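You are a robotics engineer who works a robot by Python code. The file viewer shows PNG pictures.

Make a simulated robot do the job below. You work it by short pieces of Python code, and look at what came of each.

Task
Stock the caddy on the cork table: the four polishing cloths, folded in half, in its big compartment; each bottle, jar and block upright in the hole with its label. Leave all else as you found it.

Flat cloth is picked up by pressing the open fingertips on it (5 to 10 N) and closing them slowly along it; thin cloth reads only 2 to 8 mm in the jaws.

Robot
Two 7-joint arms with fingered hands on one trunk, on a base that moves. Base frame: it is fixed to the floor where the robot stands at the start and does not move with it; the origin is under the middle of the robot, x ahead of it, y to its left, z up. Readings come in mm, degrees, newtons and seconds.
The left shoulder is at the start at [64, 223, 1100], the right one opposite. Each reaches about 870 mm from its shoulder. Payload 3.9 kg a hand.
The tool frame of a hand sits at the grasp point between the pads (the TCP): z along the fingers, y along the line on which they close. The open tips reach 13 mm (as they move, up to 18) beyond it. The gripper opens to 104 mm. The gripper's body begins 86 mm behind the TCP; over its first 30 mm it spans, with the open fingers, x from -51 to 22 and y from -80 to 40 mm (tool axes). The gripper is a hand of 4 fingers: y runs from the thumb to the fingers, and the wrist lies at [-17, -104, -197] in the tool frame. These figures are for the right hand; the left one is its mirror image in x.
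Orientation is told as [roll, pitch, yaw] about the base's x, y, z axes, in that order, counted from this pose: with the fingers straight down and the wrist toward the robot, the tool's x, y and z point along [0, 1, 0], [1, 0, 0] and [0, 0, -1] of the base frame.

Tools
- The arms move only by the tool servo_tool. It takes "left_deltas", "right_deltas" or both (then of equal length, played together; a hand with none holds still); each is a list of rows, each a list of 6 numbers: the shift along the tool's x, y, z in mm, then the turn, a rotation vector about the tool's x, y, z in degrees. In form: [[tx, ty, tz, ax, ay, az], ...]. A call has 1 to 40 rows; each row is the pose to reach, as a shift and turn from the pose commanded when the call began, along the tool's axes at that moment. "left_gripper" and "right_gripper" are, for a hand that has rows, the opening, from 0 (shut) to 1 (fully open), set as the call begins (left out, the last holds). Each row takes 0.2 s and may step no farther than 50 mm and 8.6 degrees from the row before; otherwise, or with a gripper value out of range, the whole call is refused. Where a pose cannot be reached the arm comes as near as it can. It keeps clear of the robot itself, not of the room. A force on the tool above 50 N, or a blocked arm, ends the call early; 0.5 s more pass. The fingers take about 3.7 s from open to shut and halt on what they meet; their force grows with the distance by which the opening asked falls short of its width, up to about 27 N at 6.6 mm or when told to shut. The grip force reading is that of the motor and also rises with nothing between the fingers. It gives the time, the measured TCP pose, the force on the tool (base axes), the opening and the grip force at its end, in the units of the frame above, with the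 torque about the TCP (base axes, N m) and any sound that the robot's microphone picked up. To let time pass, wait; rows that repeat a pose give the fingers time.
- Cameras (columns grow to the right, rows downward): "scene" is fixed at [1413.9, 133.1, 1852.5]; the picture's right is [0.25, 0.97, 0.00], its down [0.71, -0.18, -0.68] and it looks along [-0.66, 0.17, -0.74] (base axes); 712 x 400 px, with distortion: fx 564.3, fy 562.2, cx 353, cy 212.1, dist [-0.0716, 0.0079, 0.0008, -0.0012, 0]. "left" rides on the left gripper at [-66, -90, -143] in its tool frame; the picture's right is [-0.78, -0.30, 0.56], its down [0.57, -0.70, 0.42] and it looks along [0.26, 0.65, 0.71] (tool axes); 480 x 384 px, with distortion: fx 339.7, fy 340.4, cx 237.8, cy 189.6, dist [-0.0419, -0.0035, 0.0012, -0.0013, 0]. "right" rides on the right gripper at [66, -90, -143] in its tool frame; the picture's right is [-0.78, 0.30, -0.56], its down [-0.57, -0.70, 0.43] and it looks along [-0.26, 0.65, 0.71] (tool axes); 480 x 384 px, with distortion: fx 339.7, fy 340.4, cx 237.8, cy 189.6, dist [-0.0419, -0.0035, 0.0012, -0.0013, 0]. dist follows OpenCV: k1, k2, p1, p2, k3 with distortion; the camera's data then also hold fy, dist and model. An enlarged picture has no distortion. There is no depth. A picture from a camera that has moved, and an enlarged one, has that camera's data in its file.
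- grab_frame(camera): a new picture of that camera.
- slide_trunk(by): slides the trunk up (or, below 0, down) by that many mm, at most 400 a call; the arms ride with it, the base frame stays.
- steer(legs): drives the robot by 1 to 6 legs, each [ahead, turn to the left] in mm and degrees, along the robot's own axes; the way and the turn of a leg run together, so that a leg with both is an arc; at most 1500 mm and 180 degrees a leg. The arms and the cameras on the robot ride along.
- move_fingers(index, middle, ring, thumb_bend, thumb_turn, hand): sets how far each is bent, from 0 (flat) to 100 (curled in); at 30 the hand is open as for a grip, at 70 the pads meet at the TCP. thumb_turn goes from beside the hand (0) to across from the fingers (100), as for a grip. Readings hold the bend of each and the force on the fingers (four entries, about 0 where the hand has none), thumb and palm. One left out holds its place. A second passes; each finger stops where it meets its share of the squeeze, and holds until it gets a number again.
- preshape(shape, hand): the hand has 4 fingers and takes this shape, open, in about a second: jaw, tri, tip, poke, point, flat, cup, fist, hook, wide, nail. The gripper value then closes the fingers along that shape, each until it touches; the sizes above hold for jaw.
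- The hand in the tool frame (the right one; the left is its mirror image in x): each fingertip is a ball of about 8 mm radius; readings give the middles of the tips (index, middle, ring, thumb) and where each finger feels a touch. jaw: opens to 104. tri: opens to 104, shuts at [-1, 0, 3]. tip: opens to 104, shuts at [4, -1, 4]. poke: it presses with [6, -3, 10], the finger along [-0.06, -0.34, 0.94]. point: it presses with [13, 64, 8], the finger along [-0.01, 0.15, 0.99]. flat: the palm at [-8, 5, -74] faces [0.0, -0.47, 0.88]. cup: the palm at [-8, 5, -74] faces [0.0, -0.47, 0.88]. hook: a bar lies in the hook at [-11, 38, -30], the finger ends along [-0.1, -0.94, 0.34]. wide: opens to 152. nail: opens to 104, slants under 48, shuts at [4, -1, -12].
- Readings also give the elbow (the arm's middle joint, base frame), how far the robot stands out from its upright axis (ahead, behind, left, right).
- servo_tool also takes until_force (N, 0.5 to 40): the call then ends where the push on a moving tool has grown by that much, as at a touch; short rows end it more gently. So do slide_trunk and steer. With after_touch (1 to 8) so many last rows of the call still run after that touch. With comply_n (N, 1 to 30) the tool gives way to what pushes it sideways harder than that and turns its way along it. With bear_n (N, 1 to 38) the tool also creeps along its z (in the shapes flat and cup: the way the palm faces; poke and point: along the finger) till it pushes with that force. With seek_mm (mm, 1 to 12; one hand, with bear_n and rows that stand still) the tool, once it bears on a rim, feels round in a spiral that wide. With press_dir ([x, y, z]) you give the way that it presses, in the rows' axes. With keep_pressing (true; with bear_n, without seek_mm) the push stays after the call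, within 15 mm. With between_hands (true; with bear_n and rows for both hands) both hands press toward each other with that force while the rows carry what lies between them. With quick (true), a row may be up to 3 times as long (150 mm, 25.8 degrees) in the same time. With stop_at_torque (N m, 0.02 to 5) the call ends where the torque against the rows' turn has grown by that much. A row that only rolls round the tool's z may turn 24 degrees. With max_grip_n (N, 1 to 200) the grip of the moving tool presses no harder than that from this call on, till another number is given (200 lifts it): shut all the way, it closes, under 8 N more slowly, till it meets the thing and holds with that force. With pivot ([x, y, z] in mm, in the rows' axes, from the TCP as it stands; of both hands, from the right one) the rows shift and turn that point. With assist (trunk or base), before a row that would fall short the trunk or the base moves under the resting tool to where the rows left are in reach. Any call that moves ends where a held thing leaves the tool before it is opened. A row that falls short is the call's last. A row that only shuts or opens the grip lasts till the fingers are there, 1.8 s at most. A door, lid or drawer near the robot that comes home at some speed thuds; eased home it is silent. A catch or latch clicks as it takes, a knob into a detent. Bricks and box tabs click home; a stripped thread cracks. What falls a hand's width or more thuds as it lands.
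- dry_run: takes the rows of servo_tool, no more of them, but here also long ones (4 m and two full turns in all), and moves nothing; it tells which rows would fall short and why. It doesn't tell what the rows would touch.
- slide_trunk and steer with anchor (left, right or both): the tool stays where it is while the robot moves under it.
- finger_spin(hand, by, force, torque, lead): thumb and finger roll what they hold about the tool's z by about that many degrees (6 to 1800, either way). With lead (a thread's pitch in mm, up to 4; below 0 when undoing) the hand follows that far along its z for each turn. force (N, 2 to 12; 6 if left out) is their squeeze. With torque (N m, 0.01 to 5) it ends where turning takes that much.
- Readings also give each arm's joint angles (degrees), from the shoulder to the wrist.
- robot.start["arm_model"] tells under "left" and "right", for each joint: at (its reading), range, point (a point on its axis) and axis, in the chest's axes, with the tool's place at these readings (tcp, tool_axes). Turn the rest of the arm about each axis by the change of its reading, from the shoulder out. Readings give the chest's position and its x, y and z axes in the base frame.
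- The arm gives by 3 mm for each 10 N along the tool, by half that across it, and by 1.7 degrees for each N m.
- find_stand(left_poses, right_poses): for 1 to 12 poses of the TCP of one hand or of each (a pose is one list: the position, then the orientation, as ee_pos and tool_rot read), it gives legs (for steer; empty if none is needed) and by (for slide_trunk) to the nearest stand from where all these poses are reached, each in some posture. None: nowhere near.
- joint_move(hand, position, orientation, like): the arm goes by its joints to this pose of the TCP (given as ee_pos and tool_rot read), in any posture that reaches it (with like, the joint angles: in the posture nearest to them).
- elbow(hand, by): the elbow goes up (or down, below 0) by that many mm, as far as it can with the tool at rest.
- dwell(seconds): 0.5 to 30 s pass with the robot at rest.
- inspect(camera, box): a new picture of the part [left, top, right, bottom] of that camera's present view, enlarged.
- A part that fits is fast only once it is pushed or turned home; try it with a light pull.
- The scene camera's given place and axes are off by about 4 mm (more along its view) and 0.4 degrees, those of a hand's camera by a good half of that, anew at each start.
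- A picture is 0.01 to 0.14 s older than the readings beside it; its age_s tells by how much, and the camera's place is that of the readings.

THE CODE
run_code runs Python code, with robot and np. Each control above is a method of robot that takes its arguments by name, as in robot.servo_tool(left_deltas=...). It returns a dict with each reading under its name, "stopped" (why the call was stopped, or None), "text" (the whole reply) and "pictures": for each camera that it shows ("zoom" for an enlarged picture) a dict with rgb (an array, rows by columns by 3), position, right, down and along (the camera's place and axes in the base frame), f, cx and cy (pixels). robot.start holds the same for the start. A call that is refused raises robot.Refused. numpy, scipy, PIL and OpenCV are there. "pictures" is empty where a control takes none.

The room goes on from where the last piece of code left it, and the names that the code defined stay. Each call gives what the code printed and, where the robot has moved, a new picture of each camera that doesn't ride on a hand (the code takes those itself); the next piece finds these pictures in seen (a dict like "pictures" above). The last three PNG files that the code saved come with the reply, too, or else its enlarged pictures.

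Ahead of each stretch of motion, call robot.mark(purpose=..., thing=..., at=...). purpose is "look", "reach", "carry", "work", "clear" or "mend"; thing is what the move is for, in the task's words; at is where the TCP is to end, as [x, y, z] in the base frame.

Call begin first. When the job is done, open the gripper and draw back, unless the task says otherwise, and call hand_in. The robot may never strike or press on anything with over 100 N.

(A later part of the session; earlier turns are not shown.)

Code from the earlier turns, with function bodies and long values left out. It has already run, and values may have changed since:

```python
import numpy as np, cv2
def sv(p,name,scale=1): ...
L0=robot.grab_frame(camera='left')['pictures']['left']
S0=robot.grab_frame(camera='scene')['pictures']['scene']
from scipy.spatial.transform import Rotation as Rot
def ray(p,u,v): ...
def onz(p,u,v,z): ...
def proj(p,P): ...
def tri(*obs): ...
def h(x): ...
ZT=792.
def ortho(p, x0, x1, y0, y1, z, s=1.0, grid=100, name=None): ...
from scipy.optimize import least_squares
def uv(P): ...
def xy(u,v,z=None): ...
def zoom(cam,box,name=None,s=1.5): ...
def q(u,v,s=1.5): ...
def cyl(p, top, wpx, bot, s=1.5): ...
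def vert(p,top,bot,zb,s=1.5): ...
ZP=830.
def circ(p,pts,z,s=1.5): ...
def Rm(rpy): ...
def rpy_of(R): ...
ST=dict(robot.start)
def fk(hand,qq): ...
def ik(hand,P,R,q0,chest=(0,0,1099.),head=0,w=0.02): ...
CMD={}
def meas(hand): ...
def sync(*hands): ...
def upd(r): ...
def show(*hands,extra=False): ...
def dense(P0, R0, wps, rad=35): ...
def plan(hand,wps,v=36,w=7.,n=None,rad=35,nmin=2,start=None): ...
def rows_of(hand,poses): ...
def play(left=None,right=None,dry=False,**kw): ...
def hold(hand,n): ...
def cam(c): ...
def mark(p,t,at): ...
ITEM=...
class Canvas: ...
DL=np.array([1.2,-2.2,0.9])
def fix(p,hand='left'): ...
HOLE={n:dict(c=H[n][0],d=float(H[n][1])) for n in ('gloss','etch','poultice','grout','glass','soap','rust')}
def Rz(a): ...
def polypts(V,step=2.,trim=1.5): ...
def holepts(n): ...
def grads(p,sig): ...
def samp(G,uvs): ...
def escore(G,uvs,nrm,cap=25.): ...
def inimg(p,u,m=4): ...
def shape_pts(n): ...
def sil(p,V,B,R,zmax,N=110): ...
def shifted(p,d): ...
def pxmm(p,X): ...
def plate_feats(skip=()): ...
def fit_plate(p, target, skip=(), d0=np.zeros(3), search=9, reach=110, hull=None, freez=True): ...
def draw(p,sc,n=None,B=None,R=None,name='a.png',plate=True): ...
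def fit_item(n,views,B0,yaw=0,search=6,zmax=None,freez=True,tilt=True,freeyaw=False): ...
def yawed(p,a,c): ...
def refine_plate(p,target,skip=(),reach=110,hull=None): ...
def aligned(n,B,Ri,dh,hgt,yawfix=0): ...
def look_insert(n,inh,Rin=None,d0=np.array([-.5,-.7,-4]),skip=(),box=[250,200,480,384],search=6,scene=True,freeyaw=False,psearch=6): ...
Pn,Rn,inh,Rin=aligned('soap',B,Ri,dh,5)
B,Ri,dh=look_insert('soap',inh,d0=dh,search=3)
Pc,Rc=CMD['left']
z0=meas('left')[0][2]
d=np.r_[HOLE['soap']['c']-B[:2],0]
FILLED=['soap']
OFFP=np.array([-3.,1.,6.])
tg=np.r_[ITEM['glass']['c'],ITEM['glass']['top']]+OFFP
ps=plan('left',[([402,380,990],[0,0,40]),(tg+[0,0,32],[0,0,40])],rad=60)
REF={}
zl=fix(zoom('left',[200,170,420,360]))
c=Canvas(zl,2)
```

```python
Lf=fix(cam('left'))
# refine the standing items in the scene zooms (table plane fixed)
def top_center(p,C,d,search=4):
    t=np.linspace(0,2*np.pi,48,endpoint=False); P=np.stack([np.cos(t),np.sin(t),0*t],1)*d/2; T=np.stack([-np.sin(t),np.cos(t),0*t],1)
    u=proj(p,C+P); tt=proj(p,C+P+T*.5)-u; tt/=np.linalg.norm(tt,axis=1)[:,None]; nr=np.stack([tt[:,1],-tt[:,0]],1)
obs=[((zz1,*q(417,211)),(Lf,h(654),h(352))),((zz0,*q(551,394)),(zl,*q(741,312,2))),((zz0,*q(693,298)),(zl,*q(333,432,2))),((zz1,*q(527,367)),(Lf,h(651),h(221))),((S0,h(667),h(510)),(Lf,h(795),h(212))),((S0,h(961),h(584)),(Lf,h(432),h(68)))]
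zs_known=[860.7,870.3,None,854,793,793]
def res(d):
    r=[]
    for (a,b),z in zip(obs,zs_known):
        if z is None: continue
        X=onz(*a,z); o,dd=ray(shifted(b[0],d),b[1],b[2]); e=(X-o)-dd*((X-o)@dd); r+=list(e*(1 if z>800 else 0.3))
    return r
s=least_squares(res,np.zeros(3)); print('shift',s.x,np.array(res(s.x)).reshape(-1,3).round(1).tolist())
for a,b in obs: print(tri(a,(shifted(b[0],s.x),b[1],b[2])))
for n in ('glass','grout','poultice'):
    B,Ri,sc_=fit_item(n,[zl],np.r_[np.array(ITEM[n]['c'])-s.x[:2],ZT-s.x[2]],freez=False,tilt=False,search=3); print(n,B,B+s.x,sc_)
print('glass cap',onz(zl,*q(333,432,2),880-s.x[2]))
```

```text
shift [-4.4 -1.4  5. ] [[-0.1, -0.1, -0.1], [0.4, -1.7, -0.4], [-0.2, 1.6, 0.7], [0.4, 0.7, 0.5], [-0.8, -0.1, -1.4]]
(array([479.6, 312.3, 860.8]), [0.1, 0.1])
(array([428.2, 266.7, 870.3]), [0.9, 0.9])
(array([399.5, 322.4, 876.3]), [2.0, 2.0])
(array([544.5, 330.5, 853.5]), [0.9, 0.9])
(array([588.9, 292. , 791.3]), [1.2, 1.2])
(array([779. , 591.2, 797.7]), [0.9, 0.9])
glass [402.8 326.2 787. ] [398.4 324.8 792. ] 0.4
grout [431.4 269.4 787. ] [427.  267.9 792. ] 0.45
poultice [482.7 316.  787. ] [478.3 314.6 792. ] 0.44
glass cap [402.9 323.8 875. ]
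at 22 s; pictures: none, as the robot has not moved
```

```python
def ortho_g(p,x0,x1,y0,y1,z,s):
    im=ortho(p,x0,x1,y0,y1,z,s,0); g=cv2.cvtColor(im,cv2.COLOR_RGB2GRAY).astype(np.float32)
    hsv=cv2.cvtColor(cv2.GaussianBlur(im,(0,0),1.5),cv2.COLOR_RGB2HSV); m=(hsv[...,0]>7)&(hsv[...,0]<22)&(hsv[...,1]>60)&(hsv[...,2]>45)
    return cv2.GaussianBlur(g,(0,0),0.7*s)-cv2.GaussianBlur(g,(0,0),5*s),m
CORK=[zz0,zz1]
def reg_cork(p,refs,region,d0=np.zeros(3),srch=12,s=2.,iters=2,verbose=True):
    x0,x1,y0,y1=region; cur=shifted(p,d0); RG=[ortho_g(r,x0,x1,y0,y1,ZT,s) for r in refs]; hw=int(11*s)
    for it in range(iters):
        g,m=ortho_g(cur,x0,x1,y0,y1,ZT,s); S=int((srch if it==0 else 3)*s); X=[];U=[]
        for rg,rm in RG:
            for i in range(hw+S,g.shape[0]-hw-S,hw):
                for j in range(hw+S,g.shape[1]-hw-S,hw):
                    if rm[i-hw:i+hw,j-hw:j+hw].mean()<.98 or m[i-hw:i+hw,j-hw:j+hw].mean()<.9: continue
                    t=rg[i-hw:i+hw,j-hw:j+hw]
                    if t.std()<1.5: continue
                    r=cv2.matchTemplate(g[i-hw-S:i+hw+S,j-hw-S:j+hw+S],t,cv2.TM_CCOEFF_NORMED); _,mx,_,(b,a)=cv2.minMaxLoc(r)
                    if mx<.65 or a in (0,2*S) or b in (0,2*S): continue
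                    da=(r[a-1,b]-r[a+1,b])/(2*(r[a-1,b]-2*mx+r[a+1,b])); db=(r[a,b-1]-r[a,b+1])/(2*(r[a,b-1]-2*mx+r[a,b+1]))
                    X.append([x1-i/s,y1-j/s,ZT]); U.append(proj(cur,[x1-(i+a+da-S)/s,y1-(j+b+db-S)/s,ZT])[0])
        X=np.array(X);U=np.array(U)
        if len(X)<6: print('few matches',len(X)); return None
        def mk(x):
            pp=shifted(p,x[:3]); Rr=Rot.from_rotvec(np.radians(x[3:])).as_matrix()
            for k in ('right','down','along'): pp[k]=Rr@np.array(p[k])
            return pp
        r=least_squares(lambda x:np.r_[(proj(mk(x),X)-U).ravel()*339.7/p['f'],x[3:]*1.0],np.r_[d0,0,0,0] if it==0 else r.x,loss='soft_l1',f_scale=0.5); cur=mk(r.x)
    if verbose: print('matches',len(X),'x',r.x.round(2).tolist(),'rms',np.median(np.abs(r.fun)).round(2))
    Rr=Rot.from_rotvec(np.radians(r.x[3:])).as_matrix()
    to_told=lambda Q:np.array(p['position'])+Rr.T@(np.array(Q)-cur['position'])
    return cur,to_told
vh,tt=reg_cork(Lf,CORK,(250,620,150,480))
print('told of scene pts',tt([400,320,ZT]),tt([400,320,878]))
def like(pz,p,cur):
    o=dict(pz)
    for k in ('position','right','down','along'): o[k]=cur[k]
    return o
vz=like(zl,Lf,vh)
print('glass top',tri((zz0,*q(693,298)),(vz,*q(333,432,2))),'grout top',tri((zz0,*q(551,394)),(vz,*q(741,312,2))))
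for n in ('glass','grout','poultice'):
    B,Ri,sc_=fit_item(n,[vz],np.r_[ITEM[n]['c'],ZT],freez=False,tilt=False,search=4.5); print(n,B,tt(B),sc_)
L0f=dict(L0); L0f['position']=L0['position']-Rm([0.3,0.4,-0.2])@DL
v0,t0_=reg_cork(L0f,CORK,(250,620,150,480)); print(t0_([450,350,ZT]))
```

```text
Traceback (most recent call last):
  File "code23", line 32, in <module>
    vh,tt=reg_cork(Lf,CORK,(250,620,150,480))
          ~~~~~~~~^^^^^^^^^^^^^^^^^^^^^^^^^^^
  File "code23", line 27, in reg_cork
    r=least_squares(lambda x:np.r_[(proj(mk(x),X)-U).ravel()*339.7/p['f'],x[3:]*1.0],np.r_[d0,0,0,0] if it==0 else r.x,loss='soft_l1',f_scale=0.5); cur=mk(r.x)
                                                                                                                   ^^^
AttributeError: 'numpy.ndarray' object has no attribute 'x'
at 22 s; pictures: none, as the robot has not moved
```

```python
def reg_cork(p,refs,region,d0=np.zeros(3),srch=12,s=2.,iters=2,verbose=True):
    x0,x1,y0,y1=region; cur=shifted(p,d0); RG=[ortho_g(r,x0,x1,y0,y1,ZT,s) for r in refs]; hw=int(11*s); xs=np.r_[d0,0,0,0]
    def mk(x):
        pp=shifted(p,x[:3]); Rr=Rot.from_rotvec(np.radians(x[3:])).as_matrix()
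        for k in ('right','down','along'): pp[k]=Rr@np.array(p[k])
        return pp
    for it in range(iters):
        g,m=ortho_g(cur,x0,x1,y0,y1,ZT,s); S=int((srch if it==0 else 3)*s); X=[];U=[]
        for rg,rm in RG:
            for i in range(hw+S,g.shape[0]-hw-S,hw):
                for j in range(hw+S,g.shape[1]-hw-S,hw):
                    if rm[i-hw:i+hw,j-hw:j+hw].mean()<.98 or m[i-hw:i+hw,j-hw:j+hw].mean()<.9: continue
                    t=rg[i-hw:i+hw,j-hw:j+hw]
                    if t.std()<1.5: continue
                    r=cv2.matchTemplate(g[i-hw-S:i+hw+S,j-hw-S:j+hw+S],t,cv2.TM_CCOEFF_NORMED); _,mx,_,(b,a)=cv2.minMaxLoc(r)
                    if mx<.65 or a in (0,2*S) or b in (0,2*S): continue
                    da=(r[a-1,b]-r[a+1,b])/(2*(r[a-1,b]-2*mx+r[a+1,b])); db=(r[a,b-1]-r[a,b+1])/(2*(r[a,b-1]-2*mx+r[a,b+1]))
                    X.append([x1-i/s,y1-j/s,ZT]); U.append(proj(cur,[x1-(i+a+da-S)/s,y1-(j+b+db-S)/s,ZT])[0])
        X=np.array(X);U=np.array(U)
        if len(X)<6: print('few matches',len(X)); return None
        sol=least_squares(lambda x:np.r_[(proj(mk(x),X)-U).ravel()*339.7/p['f'],x[3:]*1.0],xs,loss='cauchy',f_scale=0.7); xs=sol.x; cur=mk(xs)
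    if verbose: print('matches',len(X),'x',xs.round(2).tolist(),'rms',np.median(np.abs(sol.fun)).round(2))
    Rr=Rot.from_rotvec(np.radians(xs[3:])).as_matrix()
    to_told=lambda Q:np.array(p['position'])+Rr.T@(np.array(Q)-cur['position'])
    return cur,to_told
vh,tt=reg_cork(Lf,CORK,(250,620,150,480))
print('told of scene pts',tt([400,320,ZT]),tt([400,320,878]))
def like(pz,p,cur):
    o=dict(pz)
    for k in ('position','right','down','along'): o[k]=cur[k]
    return o
vz=like(zl,Lf,vh)
print('glass top',tri((zz0,*q(693,298)),(vz,*q(333,432,2))),'grout top',tri((zz0,*q(551,394)),(vz,*q(741,312,2))))
for n in ('glass','grout','poultice'):
    B,Ri,sc_=fit_item(n,[vz],np.r_[ITEM[n]['c'],ZT],freez=False,tilt=False,search=4.5); print(n,B,tt(B),sc_)
L0f=dict(L0); L0f['position']=L0['position']-Rm([0.3,0.4,-0.2])@DL
v0,t0_=reg_cork(L0f,CORK,(250,620,150,480)); print(t0_([450,350,ZT]))
```

```text
matches 93 x [-1.85, 0.22, 1.21, -0.94, -0.58, 0.79] rms 0.05
told of scene pts [400.6 323.9 792.4] [401.5 322.5 878.3]
glass top (array([401.1, 320.4, 876.3]), [0.1, 0.1]) grout top (array([430.2, 265.4, 872. ]), [0.2, 0.2])
glass [401.4 320.5 792. ] [402.  324.3 792.4] 0.46
grout [434.1 269.1 792. ] [434.  272.5 791.2] 0.47
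poultice [481.  311.8 792. ] [481.5 314.6 791.4] 0.5
matches 88 x [-5.68, 0.4, -2.58, -0.47, -0.23, 0.44] rms 0.08
[454.  351.1 793.6]
at 22 s; pictures: none, as the robot has not moved
```

```python
print('pink',tri((zz1,*q(742,188)),(v0,h(656),h(331))),'orange',tri((zz1,*q(417,211)),(vh,h(654),h(352))),'black',tri((zz1,*q(527,367)),(vh,h(651),h(221))))
ITEM['glass'].update(c=[401.2,320.4],top=876.3); ITEM['grout'].update(c=[430.2,265.4],top=872); ITEM['poultice'].update(c=[481,312],top=862)
def resync(hand='left'):
    P,R=meas(hand); Pc,Rc=CMD[hand]
    if np.linalg.norm(P-Pc)>1.0 or Rot.from_matrix(R@Rc.T).magnitude()>np.radians(.5): sync(hand)
def grasp(n,tt,depth=4.,grip=12,ctr=(0.9,-1.5),nclose=6,dyaw=0):
    resync(); P,R=meas('left'); Pc,Rc=CMD['left']; it=ITEM[n]
    Tp=tt(np.r_[it['c'],it['top']]); Bt=tt(np.r_[it['c'],ZT])
    a=(Tp-Bt)/np.linalg.norm(Tp-Bt); ax=np.cross(-R[:,2],a); dR=Rz(dyaw)@Rot.from_rotvec(ax).as_matrix(); Rn=dR@R
    G=Tp-Rn@np.array([ctr[0],ctr[1],-depth])
    play(left=plan('left',[(G+(Pc-P)+[0,0,12],dR@Rc),(G+(Pc-P),None)],v=20,rad=8))
    play(left=hold('left',nclose),left_gripper=0.0,max_grip_n=grip); show()
    P,R=meas('left'); return R.T@(Bt-P)
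def carry(n,inh,yaw,thing,dh=np.array([-1.5,-.8,-4]),hgt=20,lift=100,via=None):
    Rt=Rm([0,0,yaw]); T=np.r_[HOLE[n]['c'],ZP+hgt]-dh-Rt@inh; P0,R0=CMD['left']; zt=ZT+4+lift+inh[2]
    mark('carry',thing,T-[0,0,hgt+30])
    wps=[([P0[0],P0[1],zt+18],None)]+([([via[0],via[1],zt+18],[0,0,via[2]])] if via else [])+[([T[0],T[1],zt+12],Rt),(T,Rt)]
    ps=plan('left',wps,rad=40); txt=play(left=ps,dry=True)
    if not txt.startswith('every row'): print(txt); return False
    play(left=ps); resync(); show(); return True
inh=grasp('glass',tt); print('inh',inh)
zl=fix(zoom('left',[190,180,370,350])); sv(zl,'c.png',2)
if ST['left_finger_gap']>4 and ST['left_grip_force']>4:
    if carry('glass',inh,50,'GLASS bottle'): B,Ri,dh=look_insert('glass',inh,skip=FILLED,search=7.5)
```

```text
pink (array([493.1, 411.9, 859.2]), [0.2, 0.2]) orange (array([480.4, 311.1, 861. ]), [1.1, 1.1]) black (array([544.6, 329.8, 853.2]), [1.7, 1.7])
t 26.7 stopped: None
  left [404.4, 323.4, 873.2] [0.7, -0.3, 40.2] F [0.5, 0.3, 0.7] gap 8.1 grip 11.8 | cmd [404.4 323.2 872.6] [ 1.1 -0.2 40.3]
    tips [[-8.1, 11.3, 4.2], [10.9, 7.0, 3.4], [29.3, -5.1, -64.6], [0.3, -16.2, 2.4]] ff [7.1, 4.8, 0.0, 0.1, 9.6, 0.0] 
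    q [-20.4, 39.6, -21.7, 129.0, -9.3, -81.8, 74.7] elbow [-6.0, 396.0, 1049.0]
  ! left_touch: [[-4.5, 6.5, 4.1], [6.2, 3.5, 6.7], -, [-0.4, -10.2, 3.7]]
inh [ 1.3 -1.8 80.9]
t 31.3 stopped: None
  left [358.2, 776.6, 934.5] [0.0, 0.1, 49.9] F [0.4, -0.1, -0.3] gap 7.6 grip 12.0 | cmd [358.5 775.8 934.9] [ 0.  0. 50.]
    tips [[-8.1, 11.3, 4.2], [10.6, 7.2, 4.0], [30.4, -5.9, -64.9], [0.7, -15.5, 2.8]] ff [8.0, 5.6, 0.0, 0.1, 10.8, 0.0] 
    q [-15.1, 52.2, 31.3, 80.2, 39.4, -60.1, 21.8] elbow [29.9, 460.9, 1107.0]
  ! left_touch: [[-5.0, 6.6, 3.5], [6.9, 4.2, 5.8], -, [0.6, -8.7, 3.1]]
hand shift [-1.5 -0.5 -2.8] yaw 0.6 0.47 scene shift [0.1 0.1 0. ] | B [357.3 770.3 853.6] B0 [354.4 775.4 850.8] axis [-0.4  4.2] yaw 0.0 score 0.51 need [-2.5  4.1]
at 31 s; pictures: scene, c.png, a.png, b.png
```

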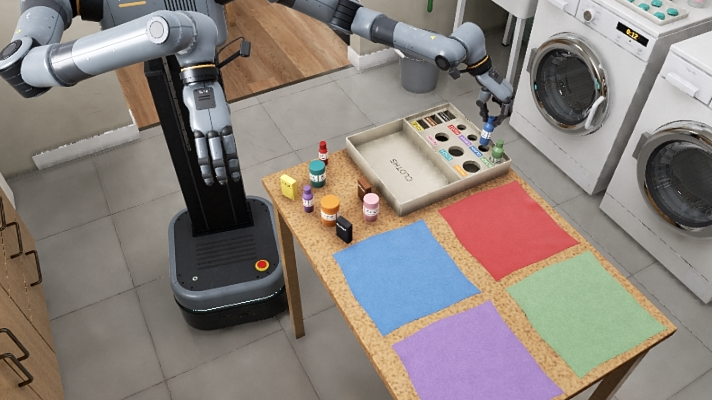

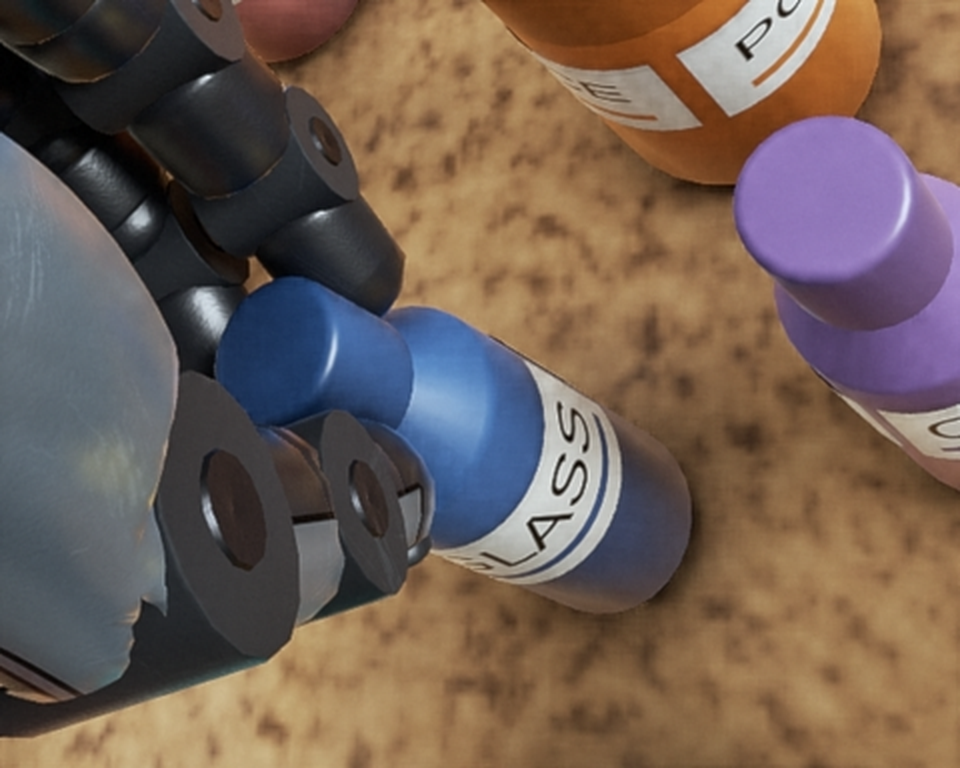

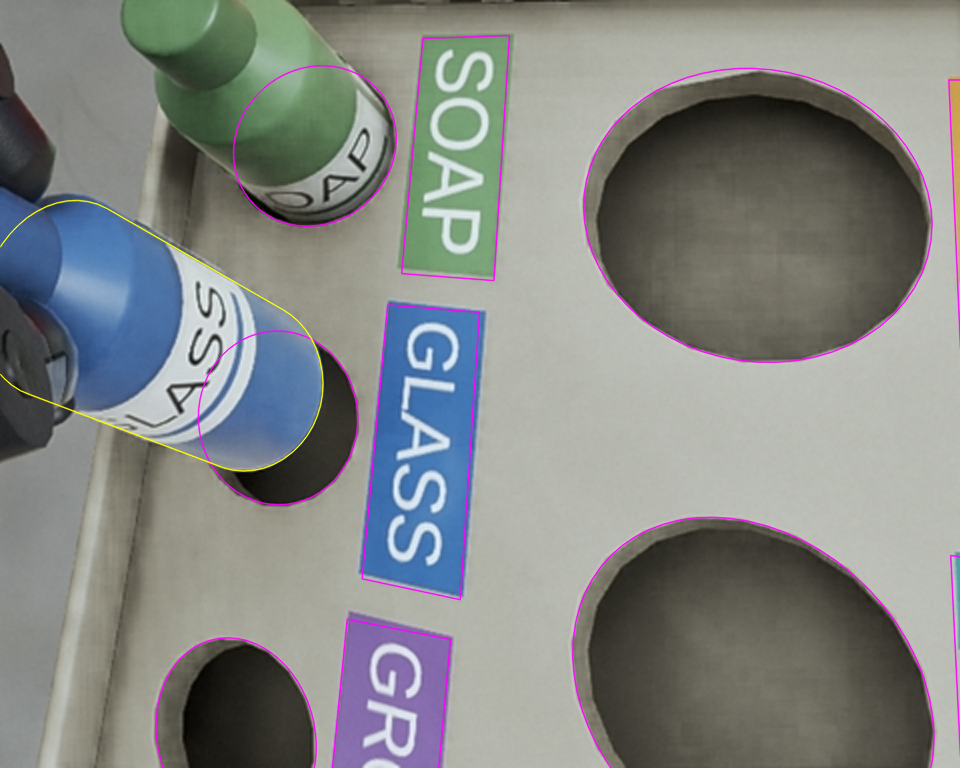

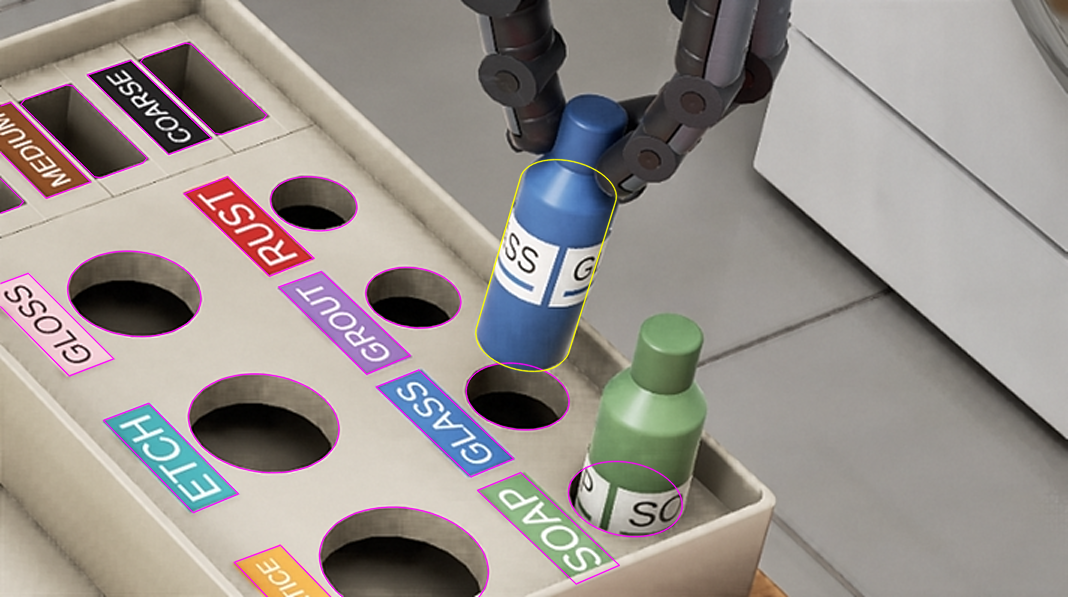

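```python
def insert(n,B,Ri,dh,yawfix=0,depth=29.5,kw={},tol=2.2):
    global inh,Rin
    Pn,Rn,inh,Rin=aligned(n,B,Ri,dh,5,yawfix)
    play(left=plan('left',[(Pn,Rn)],v=8,w=5,nmin=4))
    isb='d' not in ITEM[n]
    B,Ri,dh=look_insert(n,inh,Rin if isb else None,d0=dh,skip=FILLED,search=3,psearch=3,freeyaw=isb,**kw)
    d=np.r_[HOLE[n]['c']-B[:2],0]
    if np.linalg.norm(d)>tol: print('too far off; not inserted'); return False,B,Ri,dh
    return down(n,B,d,depth),B,Ri,dh
def down(n,B,d,depth=29.5):
    Pc,Rc=CMD['left']; z0=meas('left')[0][2]; D=B[2]-ZP+depth
    ks=[1.5,4.5]+list(np.linspace(4.5,D,int(np.ceil((D-4.5)/5))+1)[1:])
    play(left=[(Pc+d+[0,0,-k],Rc) for k in ks],until_force=3); show(); dep=ZP-(B[2]-(z0-meas('left')[0][2])); print('depth',round(dep,1))
    return dep>depth-6
ok,B,Ri,dh=insert('glass',B,Ri,dh,yawfix=12)
zoom('scene',[440,105,540,170],'c.png')
```

```text
hand shift [-1.5 -0.2 -4.1] yaw 0.7 0.48 scene shift [0.1 0.1 0. ] | B [355.8 774.2 834.4] B0 [356.9 775.  834.3] axis [ 0.5 -0. ] yaw 0.0 score 0.58 need [-1.   0.3]
t 34.8 stopped: None
  left [355.9, 775.6, 882.4] [2.8, -3.1, 61.7] F [0.1, 0.0, 0.3] gap 8.5 grip 12.1 | cmd [355.5 774.4 882.6] [ 3.  -2.9 61.9]
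    tips [[-8.1, 11.3, 4.2], [11.2, 6.8, 4.6], [30.4, -5.9, -64.9], [-0.1, -14.4, 1.5]] ff [8.8, 4.0, 0.0, 0.0, 10.6, 0.0] 
    q [-12.6, 46.2, 24.9, 77.3, 20.5, -56.1, 39.6] elbow [38.2, 439.8, 1080.0]
  ! left_touch: [[-5.4, 6.6, 3.8], [6.0, 4.0, 5.1], -, [-1.1, -9.1, 3.1]]
depth 29.9
at 35 s; pictures: scene, a.png, b.png, c.png
```

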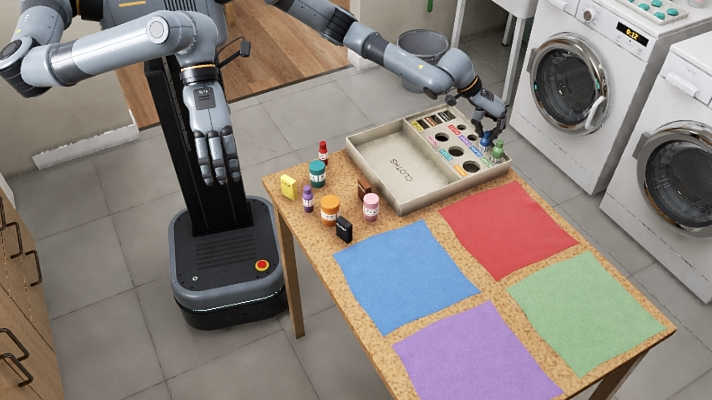

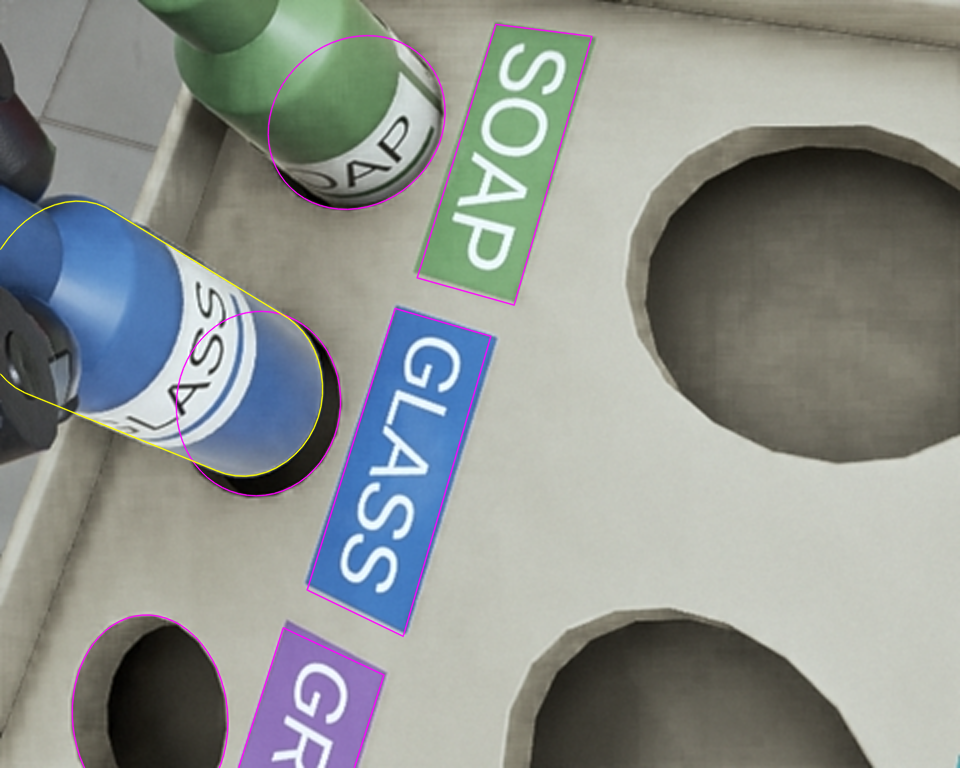

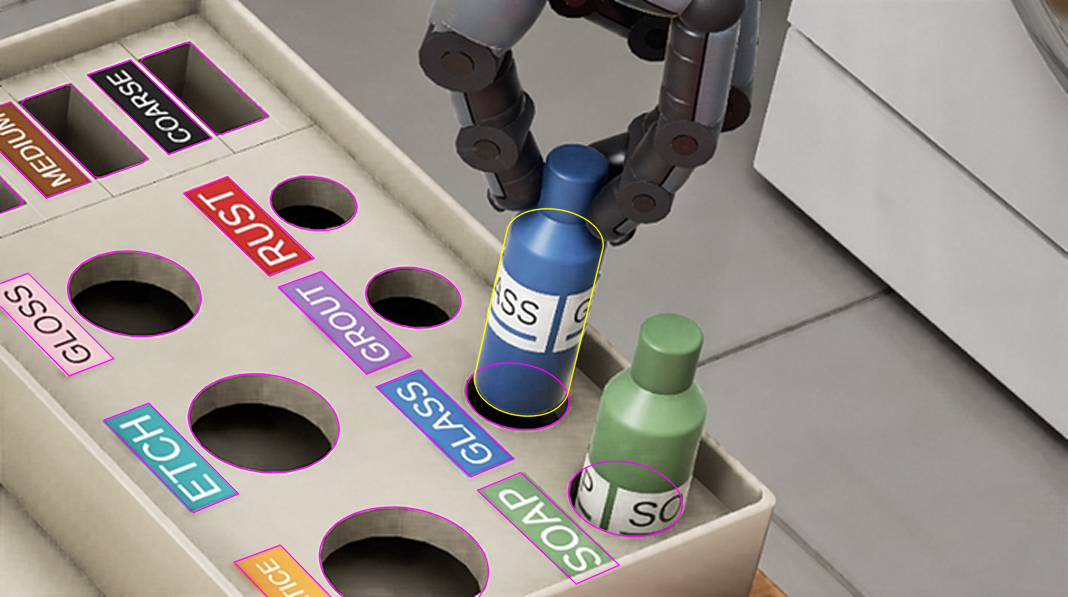

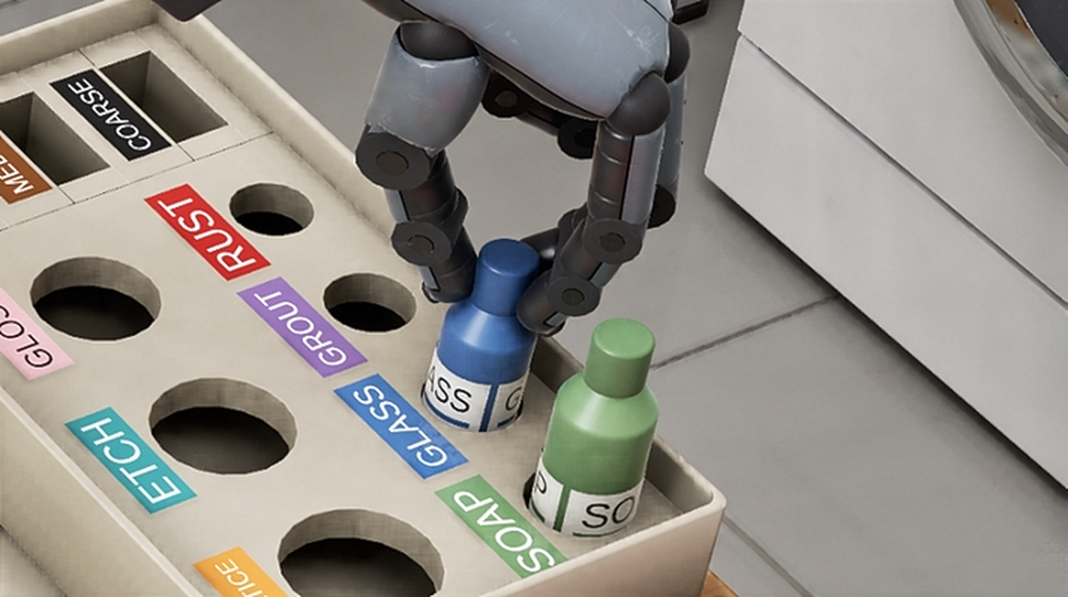

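```python
NAME=dict(soap='SOAP bottle',glass='GLASS bottle',grout='GROUT bottle',rust='RUST bottle',poultice='POULTICE jar',etch='ETCH jar',gloss='GLOSS jar',fine='FINE block',medium='MEDIUM block',coarse='COARSE block')
def release(n,op):
    mark('clear',NAME[n],meas('left')[0]); play(left=hold('left',1),left_gripper=op); FILLED.append(n); resync()
    print('released',ST['left_finger_gap'],ST['left_finger forces'],ST['left_force'])
def reach(n,yaw,op,hov=28,via=None,dry=False,zt=955):
    it=ITEM[n]; tg=np.r_[it['c'],it['top']]+[1.5,2,2]; P0,R0=CMD['left']
    wps=[([P0[0],P0[1],zt],None)]+([([via[0],via[1],zt],[0,0,via[2]])] if via else [])+[([tg[0],tg[1],max(zt-10,tg[2]+hov+20)],[0,0,yaw]),(tg+[0,0,hov],[0,0,yaw])]
    ps=plan('left',wps,rad=40); txt=play(left=ps,dry=True)
    if dry or not txt.startswith('every row'): print(len(ps),txt); return False
    mark('reach',NAME[n],tg-[0,0,5]); play(left=ps,left_gripper=op); resync(); show(); return True
def look_pick(n,name='c.png'):
    Lf=fix(cam('left')); vh,tt=reg_cork(Lf,CORK,(215,640,150,500)); it=ITEM[n]
    zl=fix(zoom('left',[200,170,420,360])); vz=like(zl,Lf,vh); c=Canvas(vz,2)
    for m,i2 in ITEM.items():
        if m in FILLED: continue
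        Tp=np.r_[i2['c'],i2['top']]
        if (Tp-vz['position'])@vz['along']<80 or not inimg(vz,proj(vz,Tp),-60)[0]: continue
        if 'd' in i2: c.ring(Tp,i2['d'] if i2['d']>35 else i2['d']*0.6)
        U=sil(vz,shape_pts(m),np.r_[i2['c'],ZT],Rz(i2.get('a',0)),999)[2]; cv2.polylines(c.im,[np.round(((U+.5)*2-.5)*16).astype(np.int32)],True,(0,255,0),1,cv2.LINE_AA,4)
    c.save(name); print('told top',tt(np.r_[it['c'],it['top']])); return vz,tt
release('glass',0.27)
if reach('grout',32,0.35): vz,tt=look_pick('grout')
```

```text
released 28.6 [0.0, 0.0, 0.0, 0.1, 0.1, 0.1] [0.2, 0.1, 0.0]
t 40.5 stopped: None
  left [431.3, 267.3, 902.8] [-0.1, -0.1, 31.7] F [0.4, -0.1, 0.3] gap 36.4 grip 0.1 | cmd [431.7 267.4 902. ] [ 0.  0. 32.]
    tips [[-9.1, 25.9, 4.1], [10.4, 26.0, 4.3], [30.4, -6.3, -54.2], [-0.5, -27.2, 1.3]] ff [0.1, 0.0, 0.0, 0.0, 0.0, 0.0] 
    q [-13.6, 31.6, -24.5, 130.3, -10.9, -86.2, 63.8] elbow [25.0, 363.9, 1019.9]
matches 91 x [-0.93, -0.56, 0.94, -0.94, -0.42, 0.83] rms 0.05
told top [431.3 268.3 872.5]
at 40 s; pictures: scene, c.png
```

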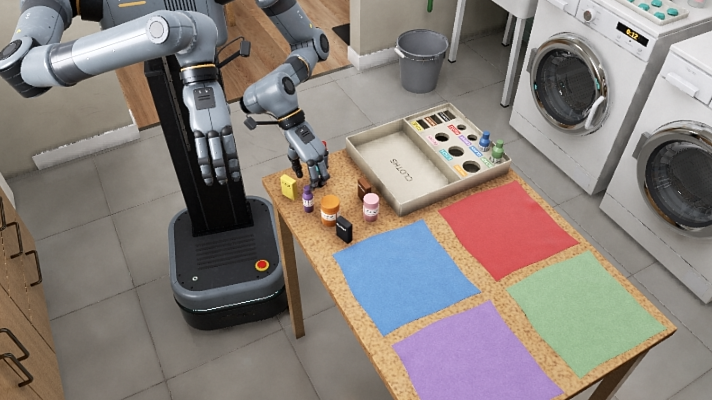

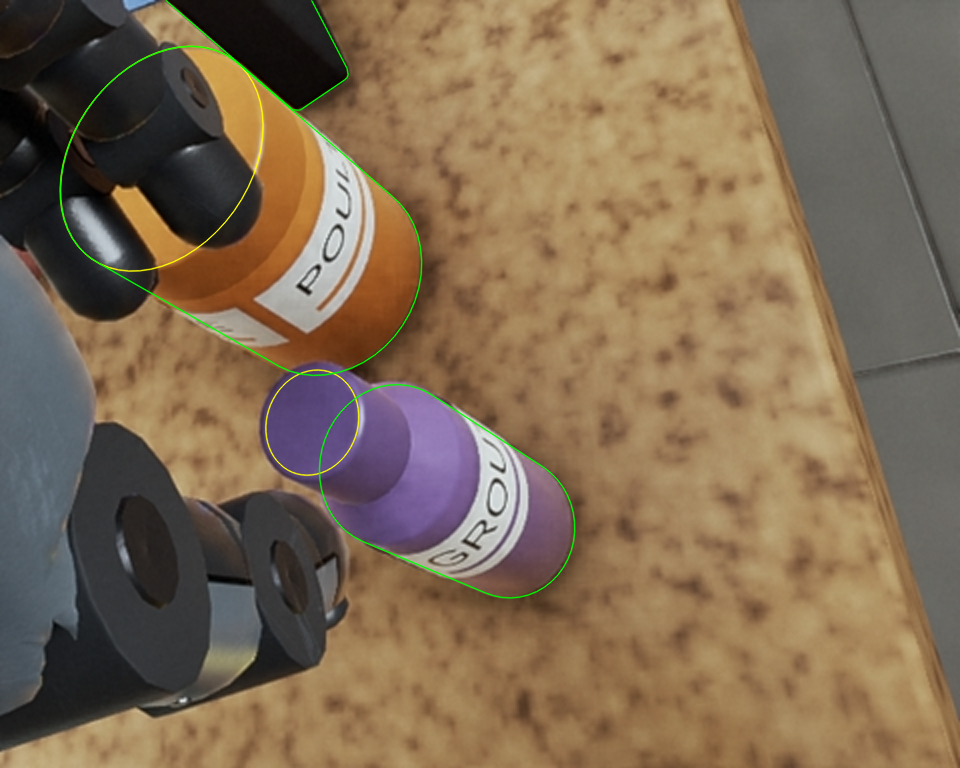

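```python
inh=grasp('grout',tt,depth=3.5,ctr=(1.2,-2),nclose=5); print('inh',inh)
if ST['left_finger_gap']>4 and ST['left_grip_force']>4:
    if carry('grout',inh,60,NAME['grout'],via=(400,420,40)): B,Ri,dh=look_insert('grout',inh,skip=FILLED,search=7.5)
```

```text
t 44.4 stopped: None
  left [433.8, 268.7, 869.1] [0.6, -0.2, 31.7] F [0.2, 0.1, 1.4] gap 6.1 grip 8.5 | cmd [434.1 268.4 868.1] [ 1.1 -0.  32. ]
    tips [[-8.2, 9.5, 5.6], [10.5, 7.0, 3.1], [29.8, -6.0, -62.7], [0.4, -17.9, 2.7]] ff [6.5, 2.5, 0.0, 0.1, 8.5, 0.0] 
    q [-14.0, 31.8, -26.3, 125.2, -12.6, -81.6, 66.0] elbow [22.0, 363.0, 1019.2]
  ! left_touch: [[-3.5, 5.1, 5.3], [5.9, 2.7, 3.1], -, [0.1, -12.2, 2.4]]
inh [ 1.5 -2.4 76.6]
t 49.3 stopped: None
  left [307.9, 764.5, 930.7] [0.0, -0.2, 60.1] F [0.1, 0.1, -0.4] gap 5.2 grip 8.3 | cmd [307.9 763.8 930.6] [ 0.  0. 60.]
    tips [[-8.2, 9.5, 5.6], [11.0, 7.0, 4.1], [30.1, -4.6, -64.3], [0.4, -17.9, 2.7]] ff [7.1, 2.7, 0.0, 0.0, 8.4, 0.0] 
    q [-18.5, 42.0, 38.7, 89.6, 27.7, -66.2, 28.7] elbow [4.8, 428.0, 1074.2]
  ! left_touch: [[-3.4, 4.7, 4.9], [6.3, 2.7, 4.3], -, [0.2, -10.4, 2.7]]
hand shift [-2.9  1.  -2.2] yaw 0.7 0.5 scene shift [-0.1  0.2  0. ] | B [299.5 763.3 854.2] B0 [302.7 764.4 851.9] axis [ 3.5 -0.3] yaw 0.0 score 0.51 need [ 4.4 -1.6]
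at 49 s; pictures: scene, a.png, b.png
```

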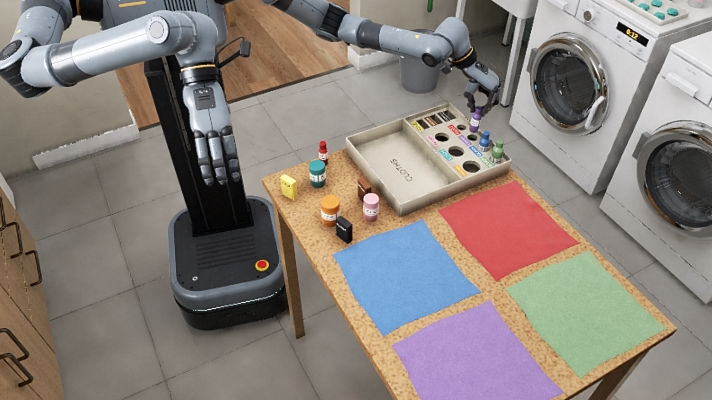

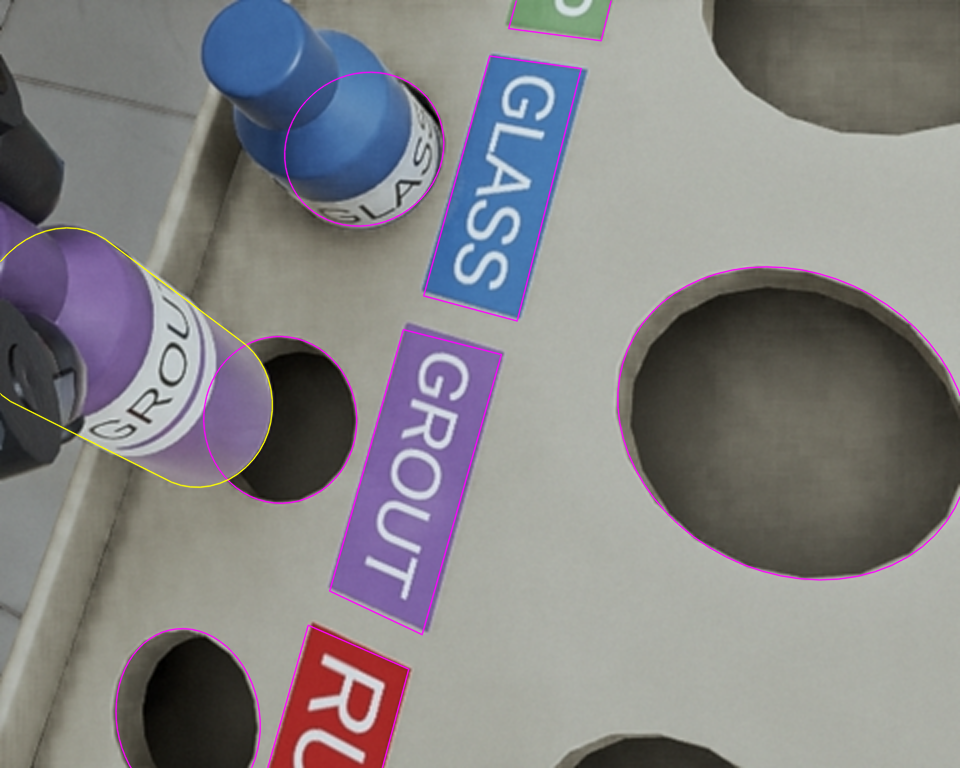

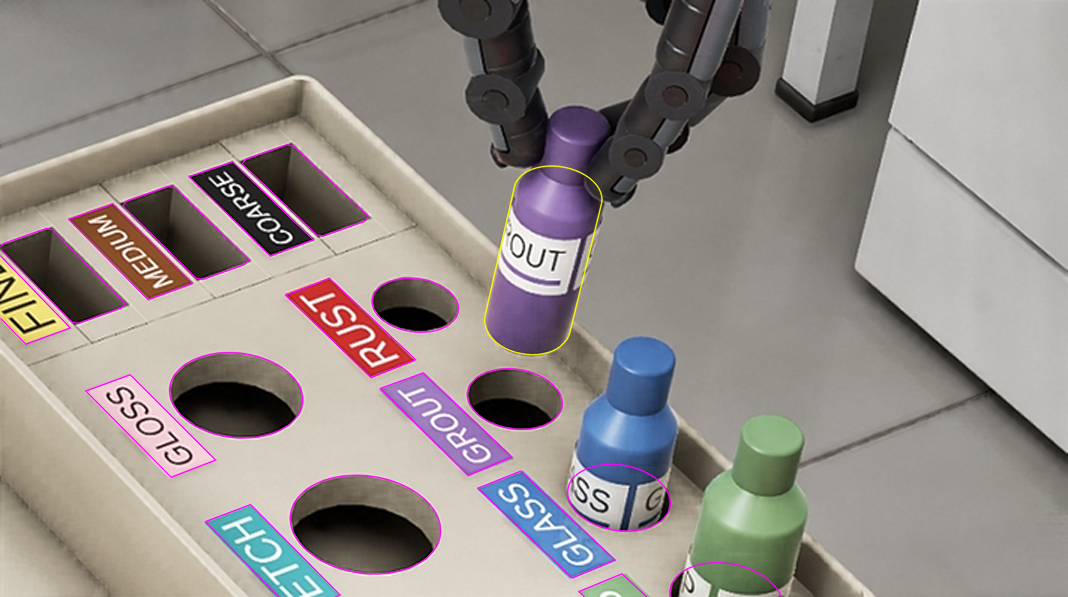

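```python
ok,B,Ri,dh=insert('grout',B,Ri,dh)
zoom('scene',[430,100,530,165],'c.png')
print('rust height',cyl(zz0,(666,62),66,(677,234)))
for yaw in (40,60,80): reach('rust',yaw,0.33,dry=True); print(ik('left',[267,342,865],Rm([0,0,yaw]),ST['left_joint angles'],(0,0,1269)))
```

```text
hand shift [-3.6  0.8 -2.2] yaw 0.8 0.52 scene shift [-0.1  0.2  0. ] | B [303.2 762.1 834. ] B0 [303.4 761.2 835. ] axis [ 0.6 -0.5] yaw 0.0 score 0.56 need [ 0.6 -0.4]
t 52.7 stopped: None
  left [308.4, 762.8, 878.4] [-3.3, -1.5, 60.0] F [0.2, -0.3, 0.4] gap 5.2 grip 8.8 | cmd [308.3 762.2 878.1] [-3.2 -1.5 60. ]
    tips [[-8.2, 9.5, 5.6], [11.0, 7.0, 4.1], [30.1, -4.6, -64.3], [0.4, -17.9, 2.7]] ff [7.0, 2.6, 0.0, 0.0, 8.6, 0.0] 
    q [-17.5, 37.6, 37.3, 84.8, 26.8, -57.2, 27.4] elbow [7.0, 411.9, 1057.9]
  ! left_touch: [[-4.2, 4.6, 5.3], [6.0, 3.2, 4.5], -, [1.3, -11.1, 2.6]]
depth 29.3
rust height (array([267.2, 339.5, 866.2]), array([267.3, 340.3]), np.float64(23.9))
18 left hand would fall short: row 14, 15, 16, 17, 18 (row 14: joint 4 at its end (1 is at the shoulder); short by 32.0 mm and 2.0 degrees; another posture of the arm reaches the last pose; with assist the robot looks for a place from which the rows are in reach)
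left fingertips at the last pose, as now bent (base frame): [[281.0, 342.0, 891.0], [267.0, 355.0, 892.0], [246.0, 363.0, 960.0], [255.0, 332.0, 893.0]]
(array([-55. ,  10.6, -11.8, 140.7, -23.6, -59.7,  49.6]), 0.0, array([-164.9,  238.6, 1085.8]))
18 left hand would fall short: row 13, 14, 15, 16, 17, 18 (row 13: joint 4 at its end (1 is at the shoulder); short by 9.0 mm and 0.0 degrees; another posture of the arm reaches the last pose; with assist the robot looks for a place from which the rows are in reach)
left fingertips at the last pose, as now bent (base frame): [[280.0, 346.0, 891.0], [263.0, 354.0, 892.0], [241.0, 354.0, 960.0], [259.0, 327.0, 893.0]]
(array([-49.5,   7.8, -15.7, 137.7, -34.9, -73.5,  68.7]), 0.0, array([-143. ,  229.3, 1062.5]))
18 left hand would fall short: row 14, 15 (row 14: the arm would meet the robot's body; short by 10.0 mm and 0.0 degrees; another posture of the arm reaches the last pose; with assist the robot looks for a place from which the rows are in reach)
left fingertips at the last pose, as now bent (base frame): [[278.0, 350.0, 891.0], [259.0, 351.0, 892.0], [239.0, 344.0, 960.0], [265.0, 325.0, 893.0]]
(array([-42.1,   3.8, -16.8, 133.7, -40.6, -88.7,  82.9]), 0.0, array([-109.9,  216.1, 1035.5]))
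at 53 s; pictures: scene, a.png, b.png, c.png
```

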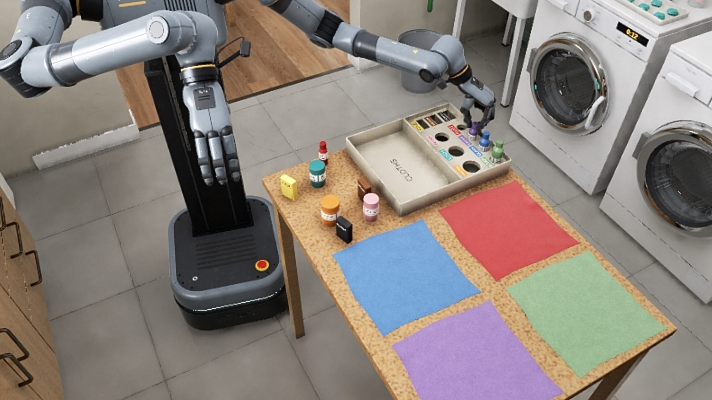

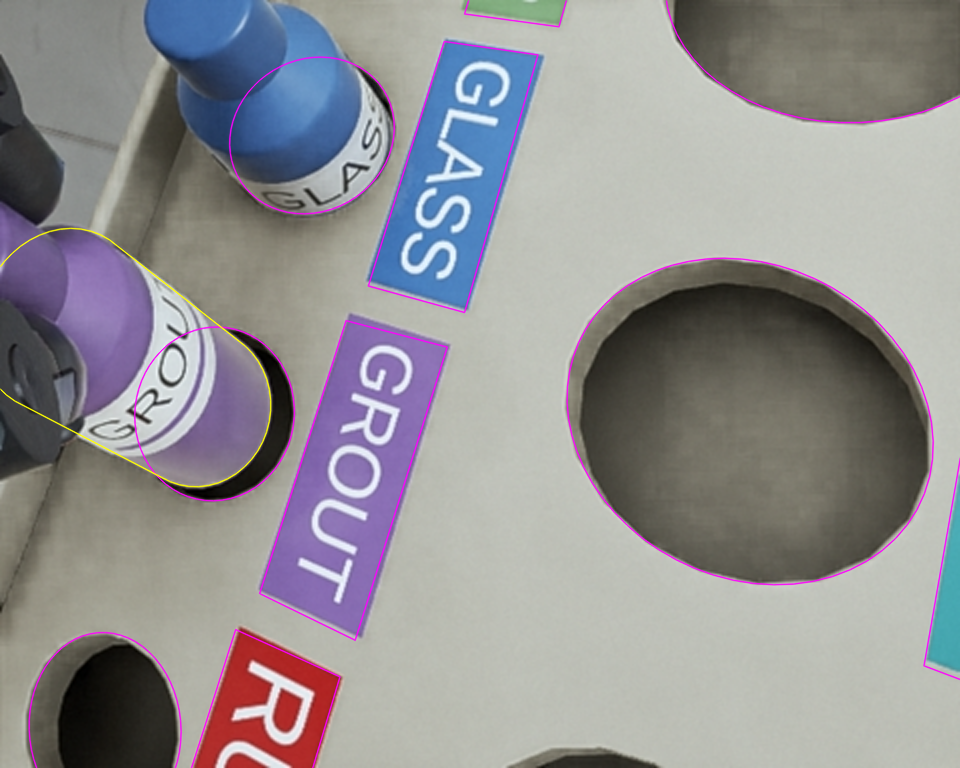

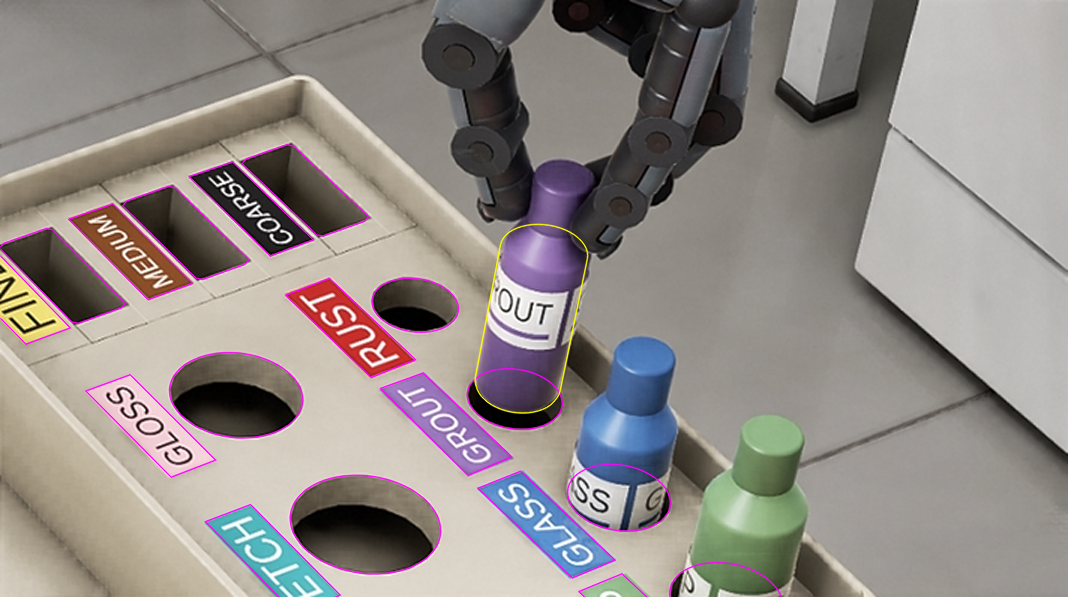

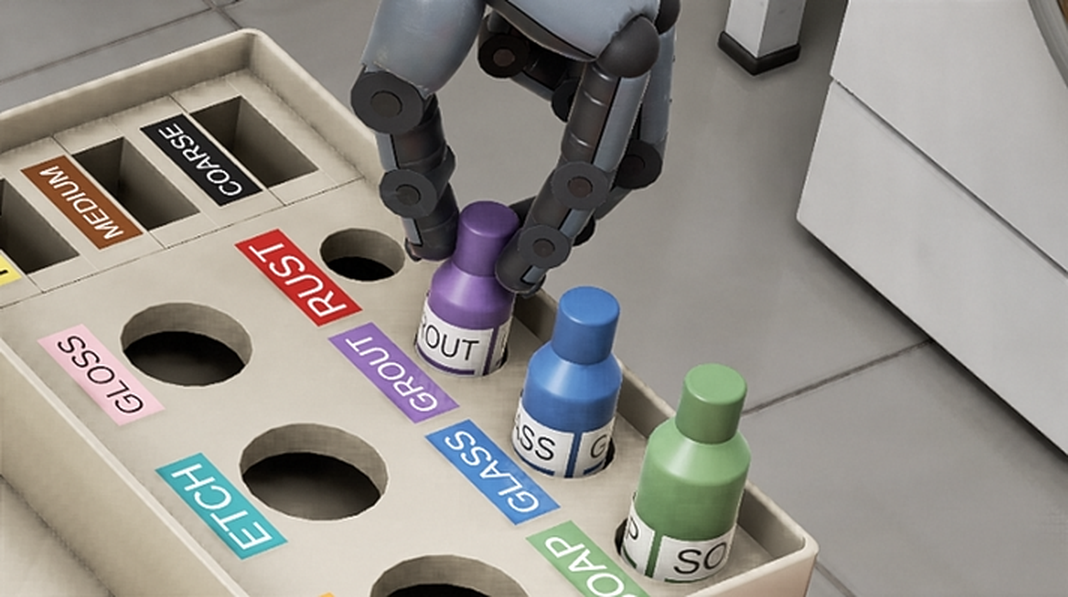

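```python
release('grout',0.26)
mark('clear',NAME['grout'],meas('left')[0]+[0,0,80]); upd(robot.slide_trunk(by=80)); sync()
ITEM['rust'].update(c=[268.5,339.5],top=867)
def reach(n,yaw,op,hov=28,via=None,dry=False,zt=955):
    it=ITEM[n]; tg=np.r_[it['c'],it['top']]+[1.5,2,2]; P0,R0=CMD['left']
    wps=([([P0[0],P0[1],zt],None)] if P0[2]<zt-15 else [])+([([via[0],via[1],zt],[0,0,via[2]])] if via else [])+[([tg[0],tg[1],max(zt-20,tg[2]+hov+20)],[0,0,yaw]),(tg+[0,0,hov],[0,0,yaw])]
    ps=plan('left',wps,rad=40); txt=play(left=ps,dry=True)
    if dry or not txt.startswith('every row'): print(len(ps),txt); return False
    mark('reach',NAME[n],tg-[0,0,5]); play(left=ps,left_gripper=op); resync(); show(); return True
if reach('rust',62,0.33): vz,tt=look_pick('rust')
```

```text
released 26.7 [0.0, 0.1, 0.0, 0.1, 0.0, 0.0] [0.3, -0.3, 0.0]
t 59.2 stopped: None
  left [269.6, 341.2, 896.9] [-0.3, -0.2, 61.9] F [0.3, 0.0, -0.1] gap 32.1 grip 0.1 | cmd [270.  341.5 897. ] [ 0.  0. 62.]
    tips [[-9.6, 23.8, 3.7], [11.1, 25.1, 4.1], [29.8, -7.8, -53.9], [-0.1, -25.8, 3.4]] ff [0.0, 0.0, 0.0, 0.1, 0.0, 0.1] 
    q [-47.3, 12.6, -17.2, 128.7, -35.6, -70.4, 79.6] elbow [-137.0, 253.9, 1139.9]
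matches 140 x [-1.65, 2.79, -0.11, -0.18, -0.6, 1.33] rms 0.05
told top [270.8 337.7 867.6]
at 59 s; pictures: scene, c.png
```

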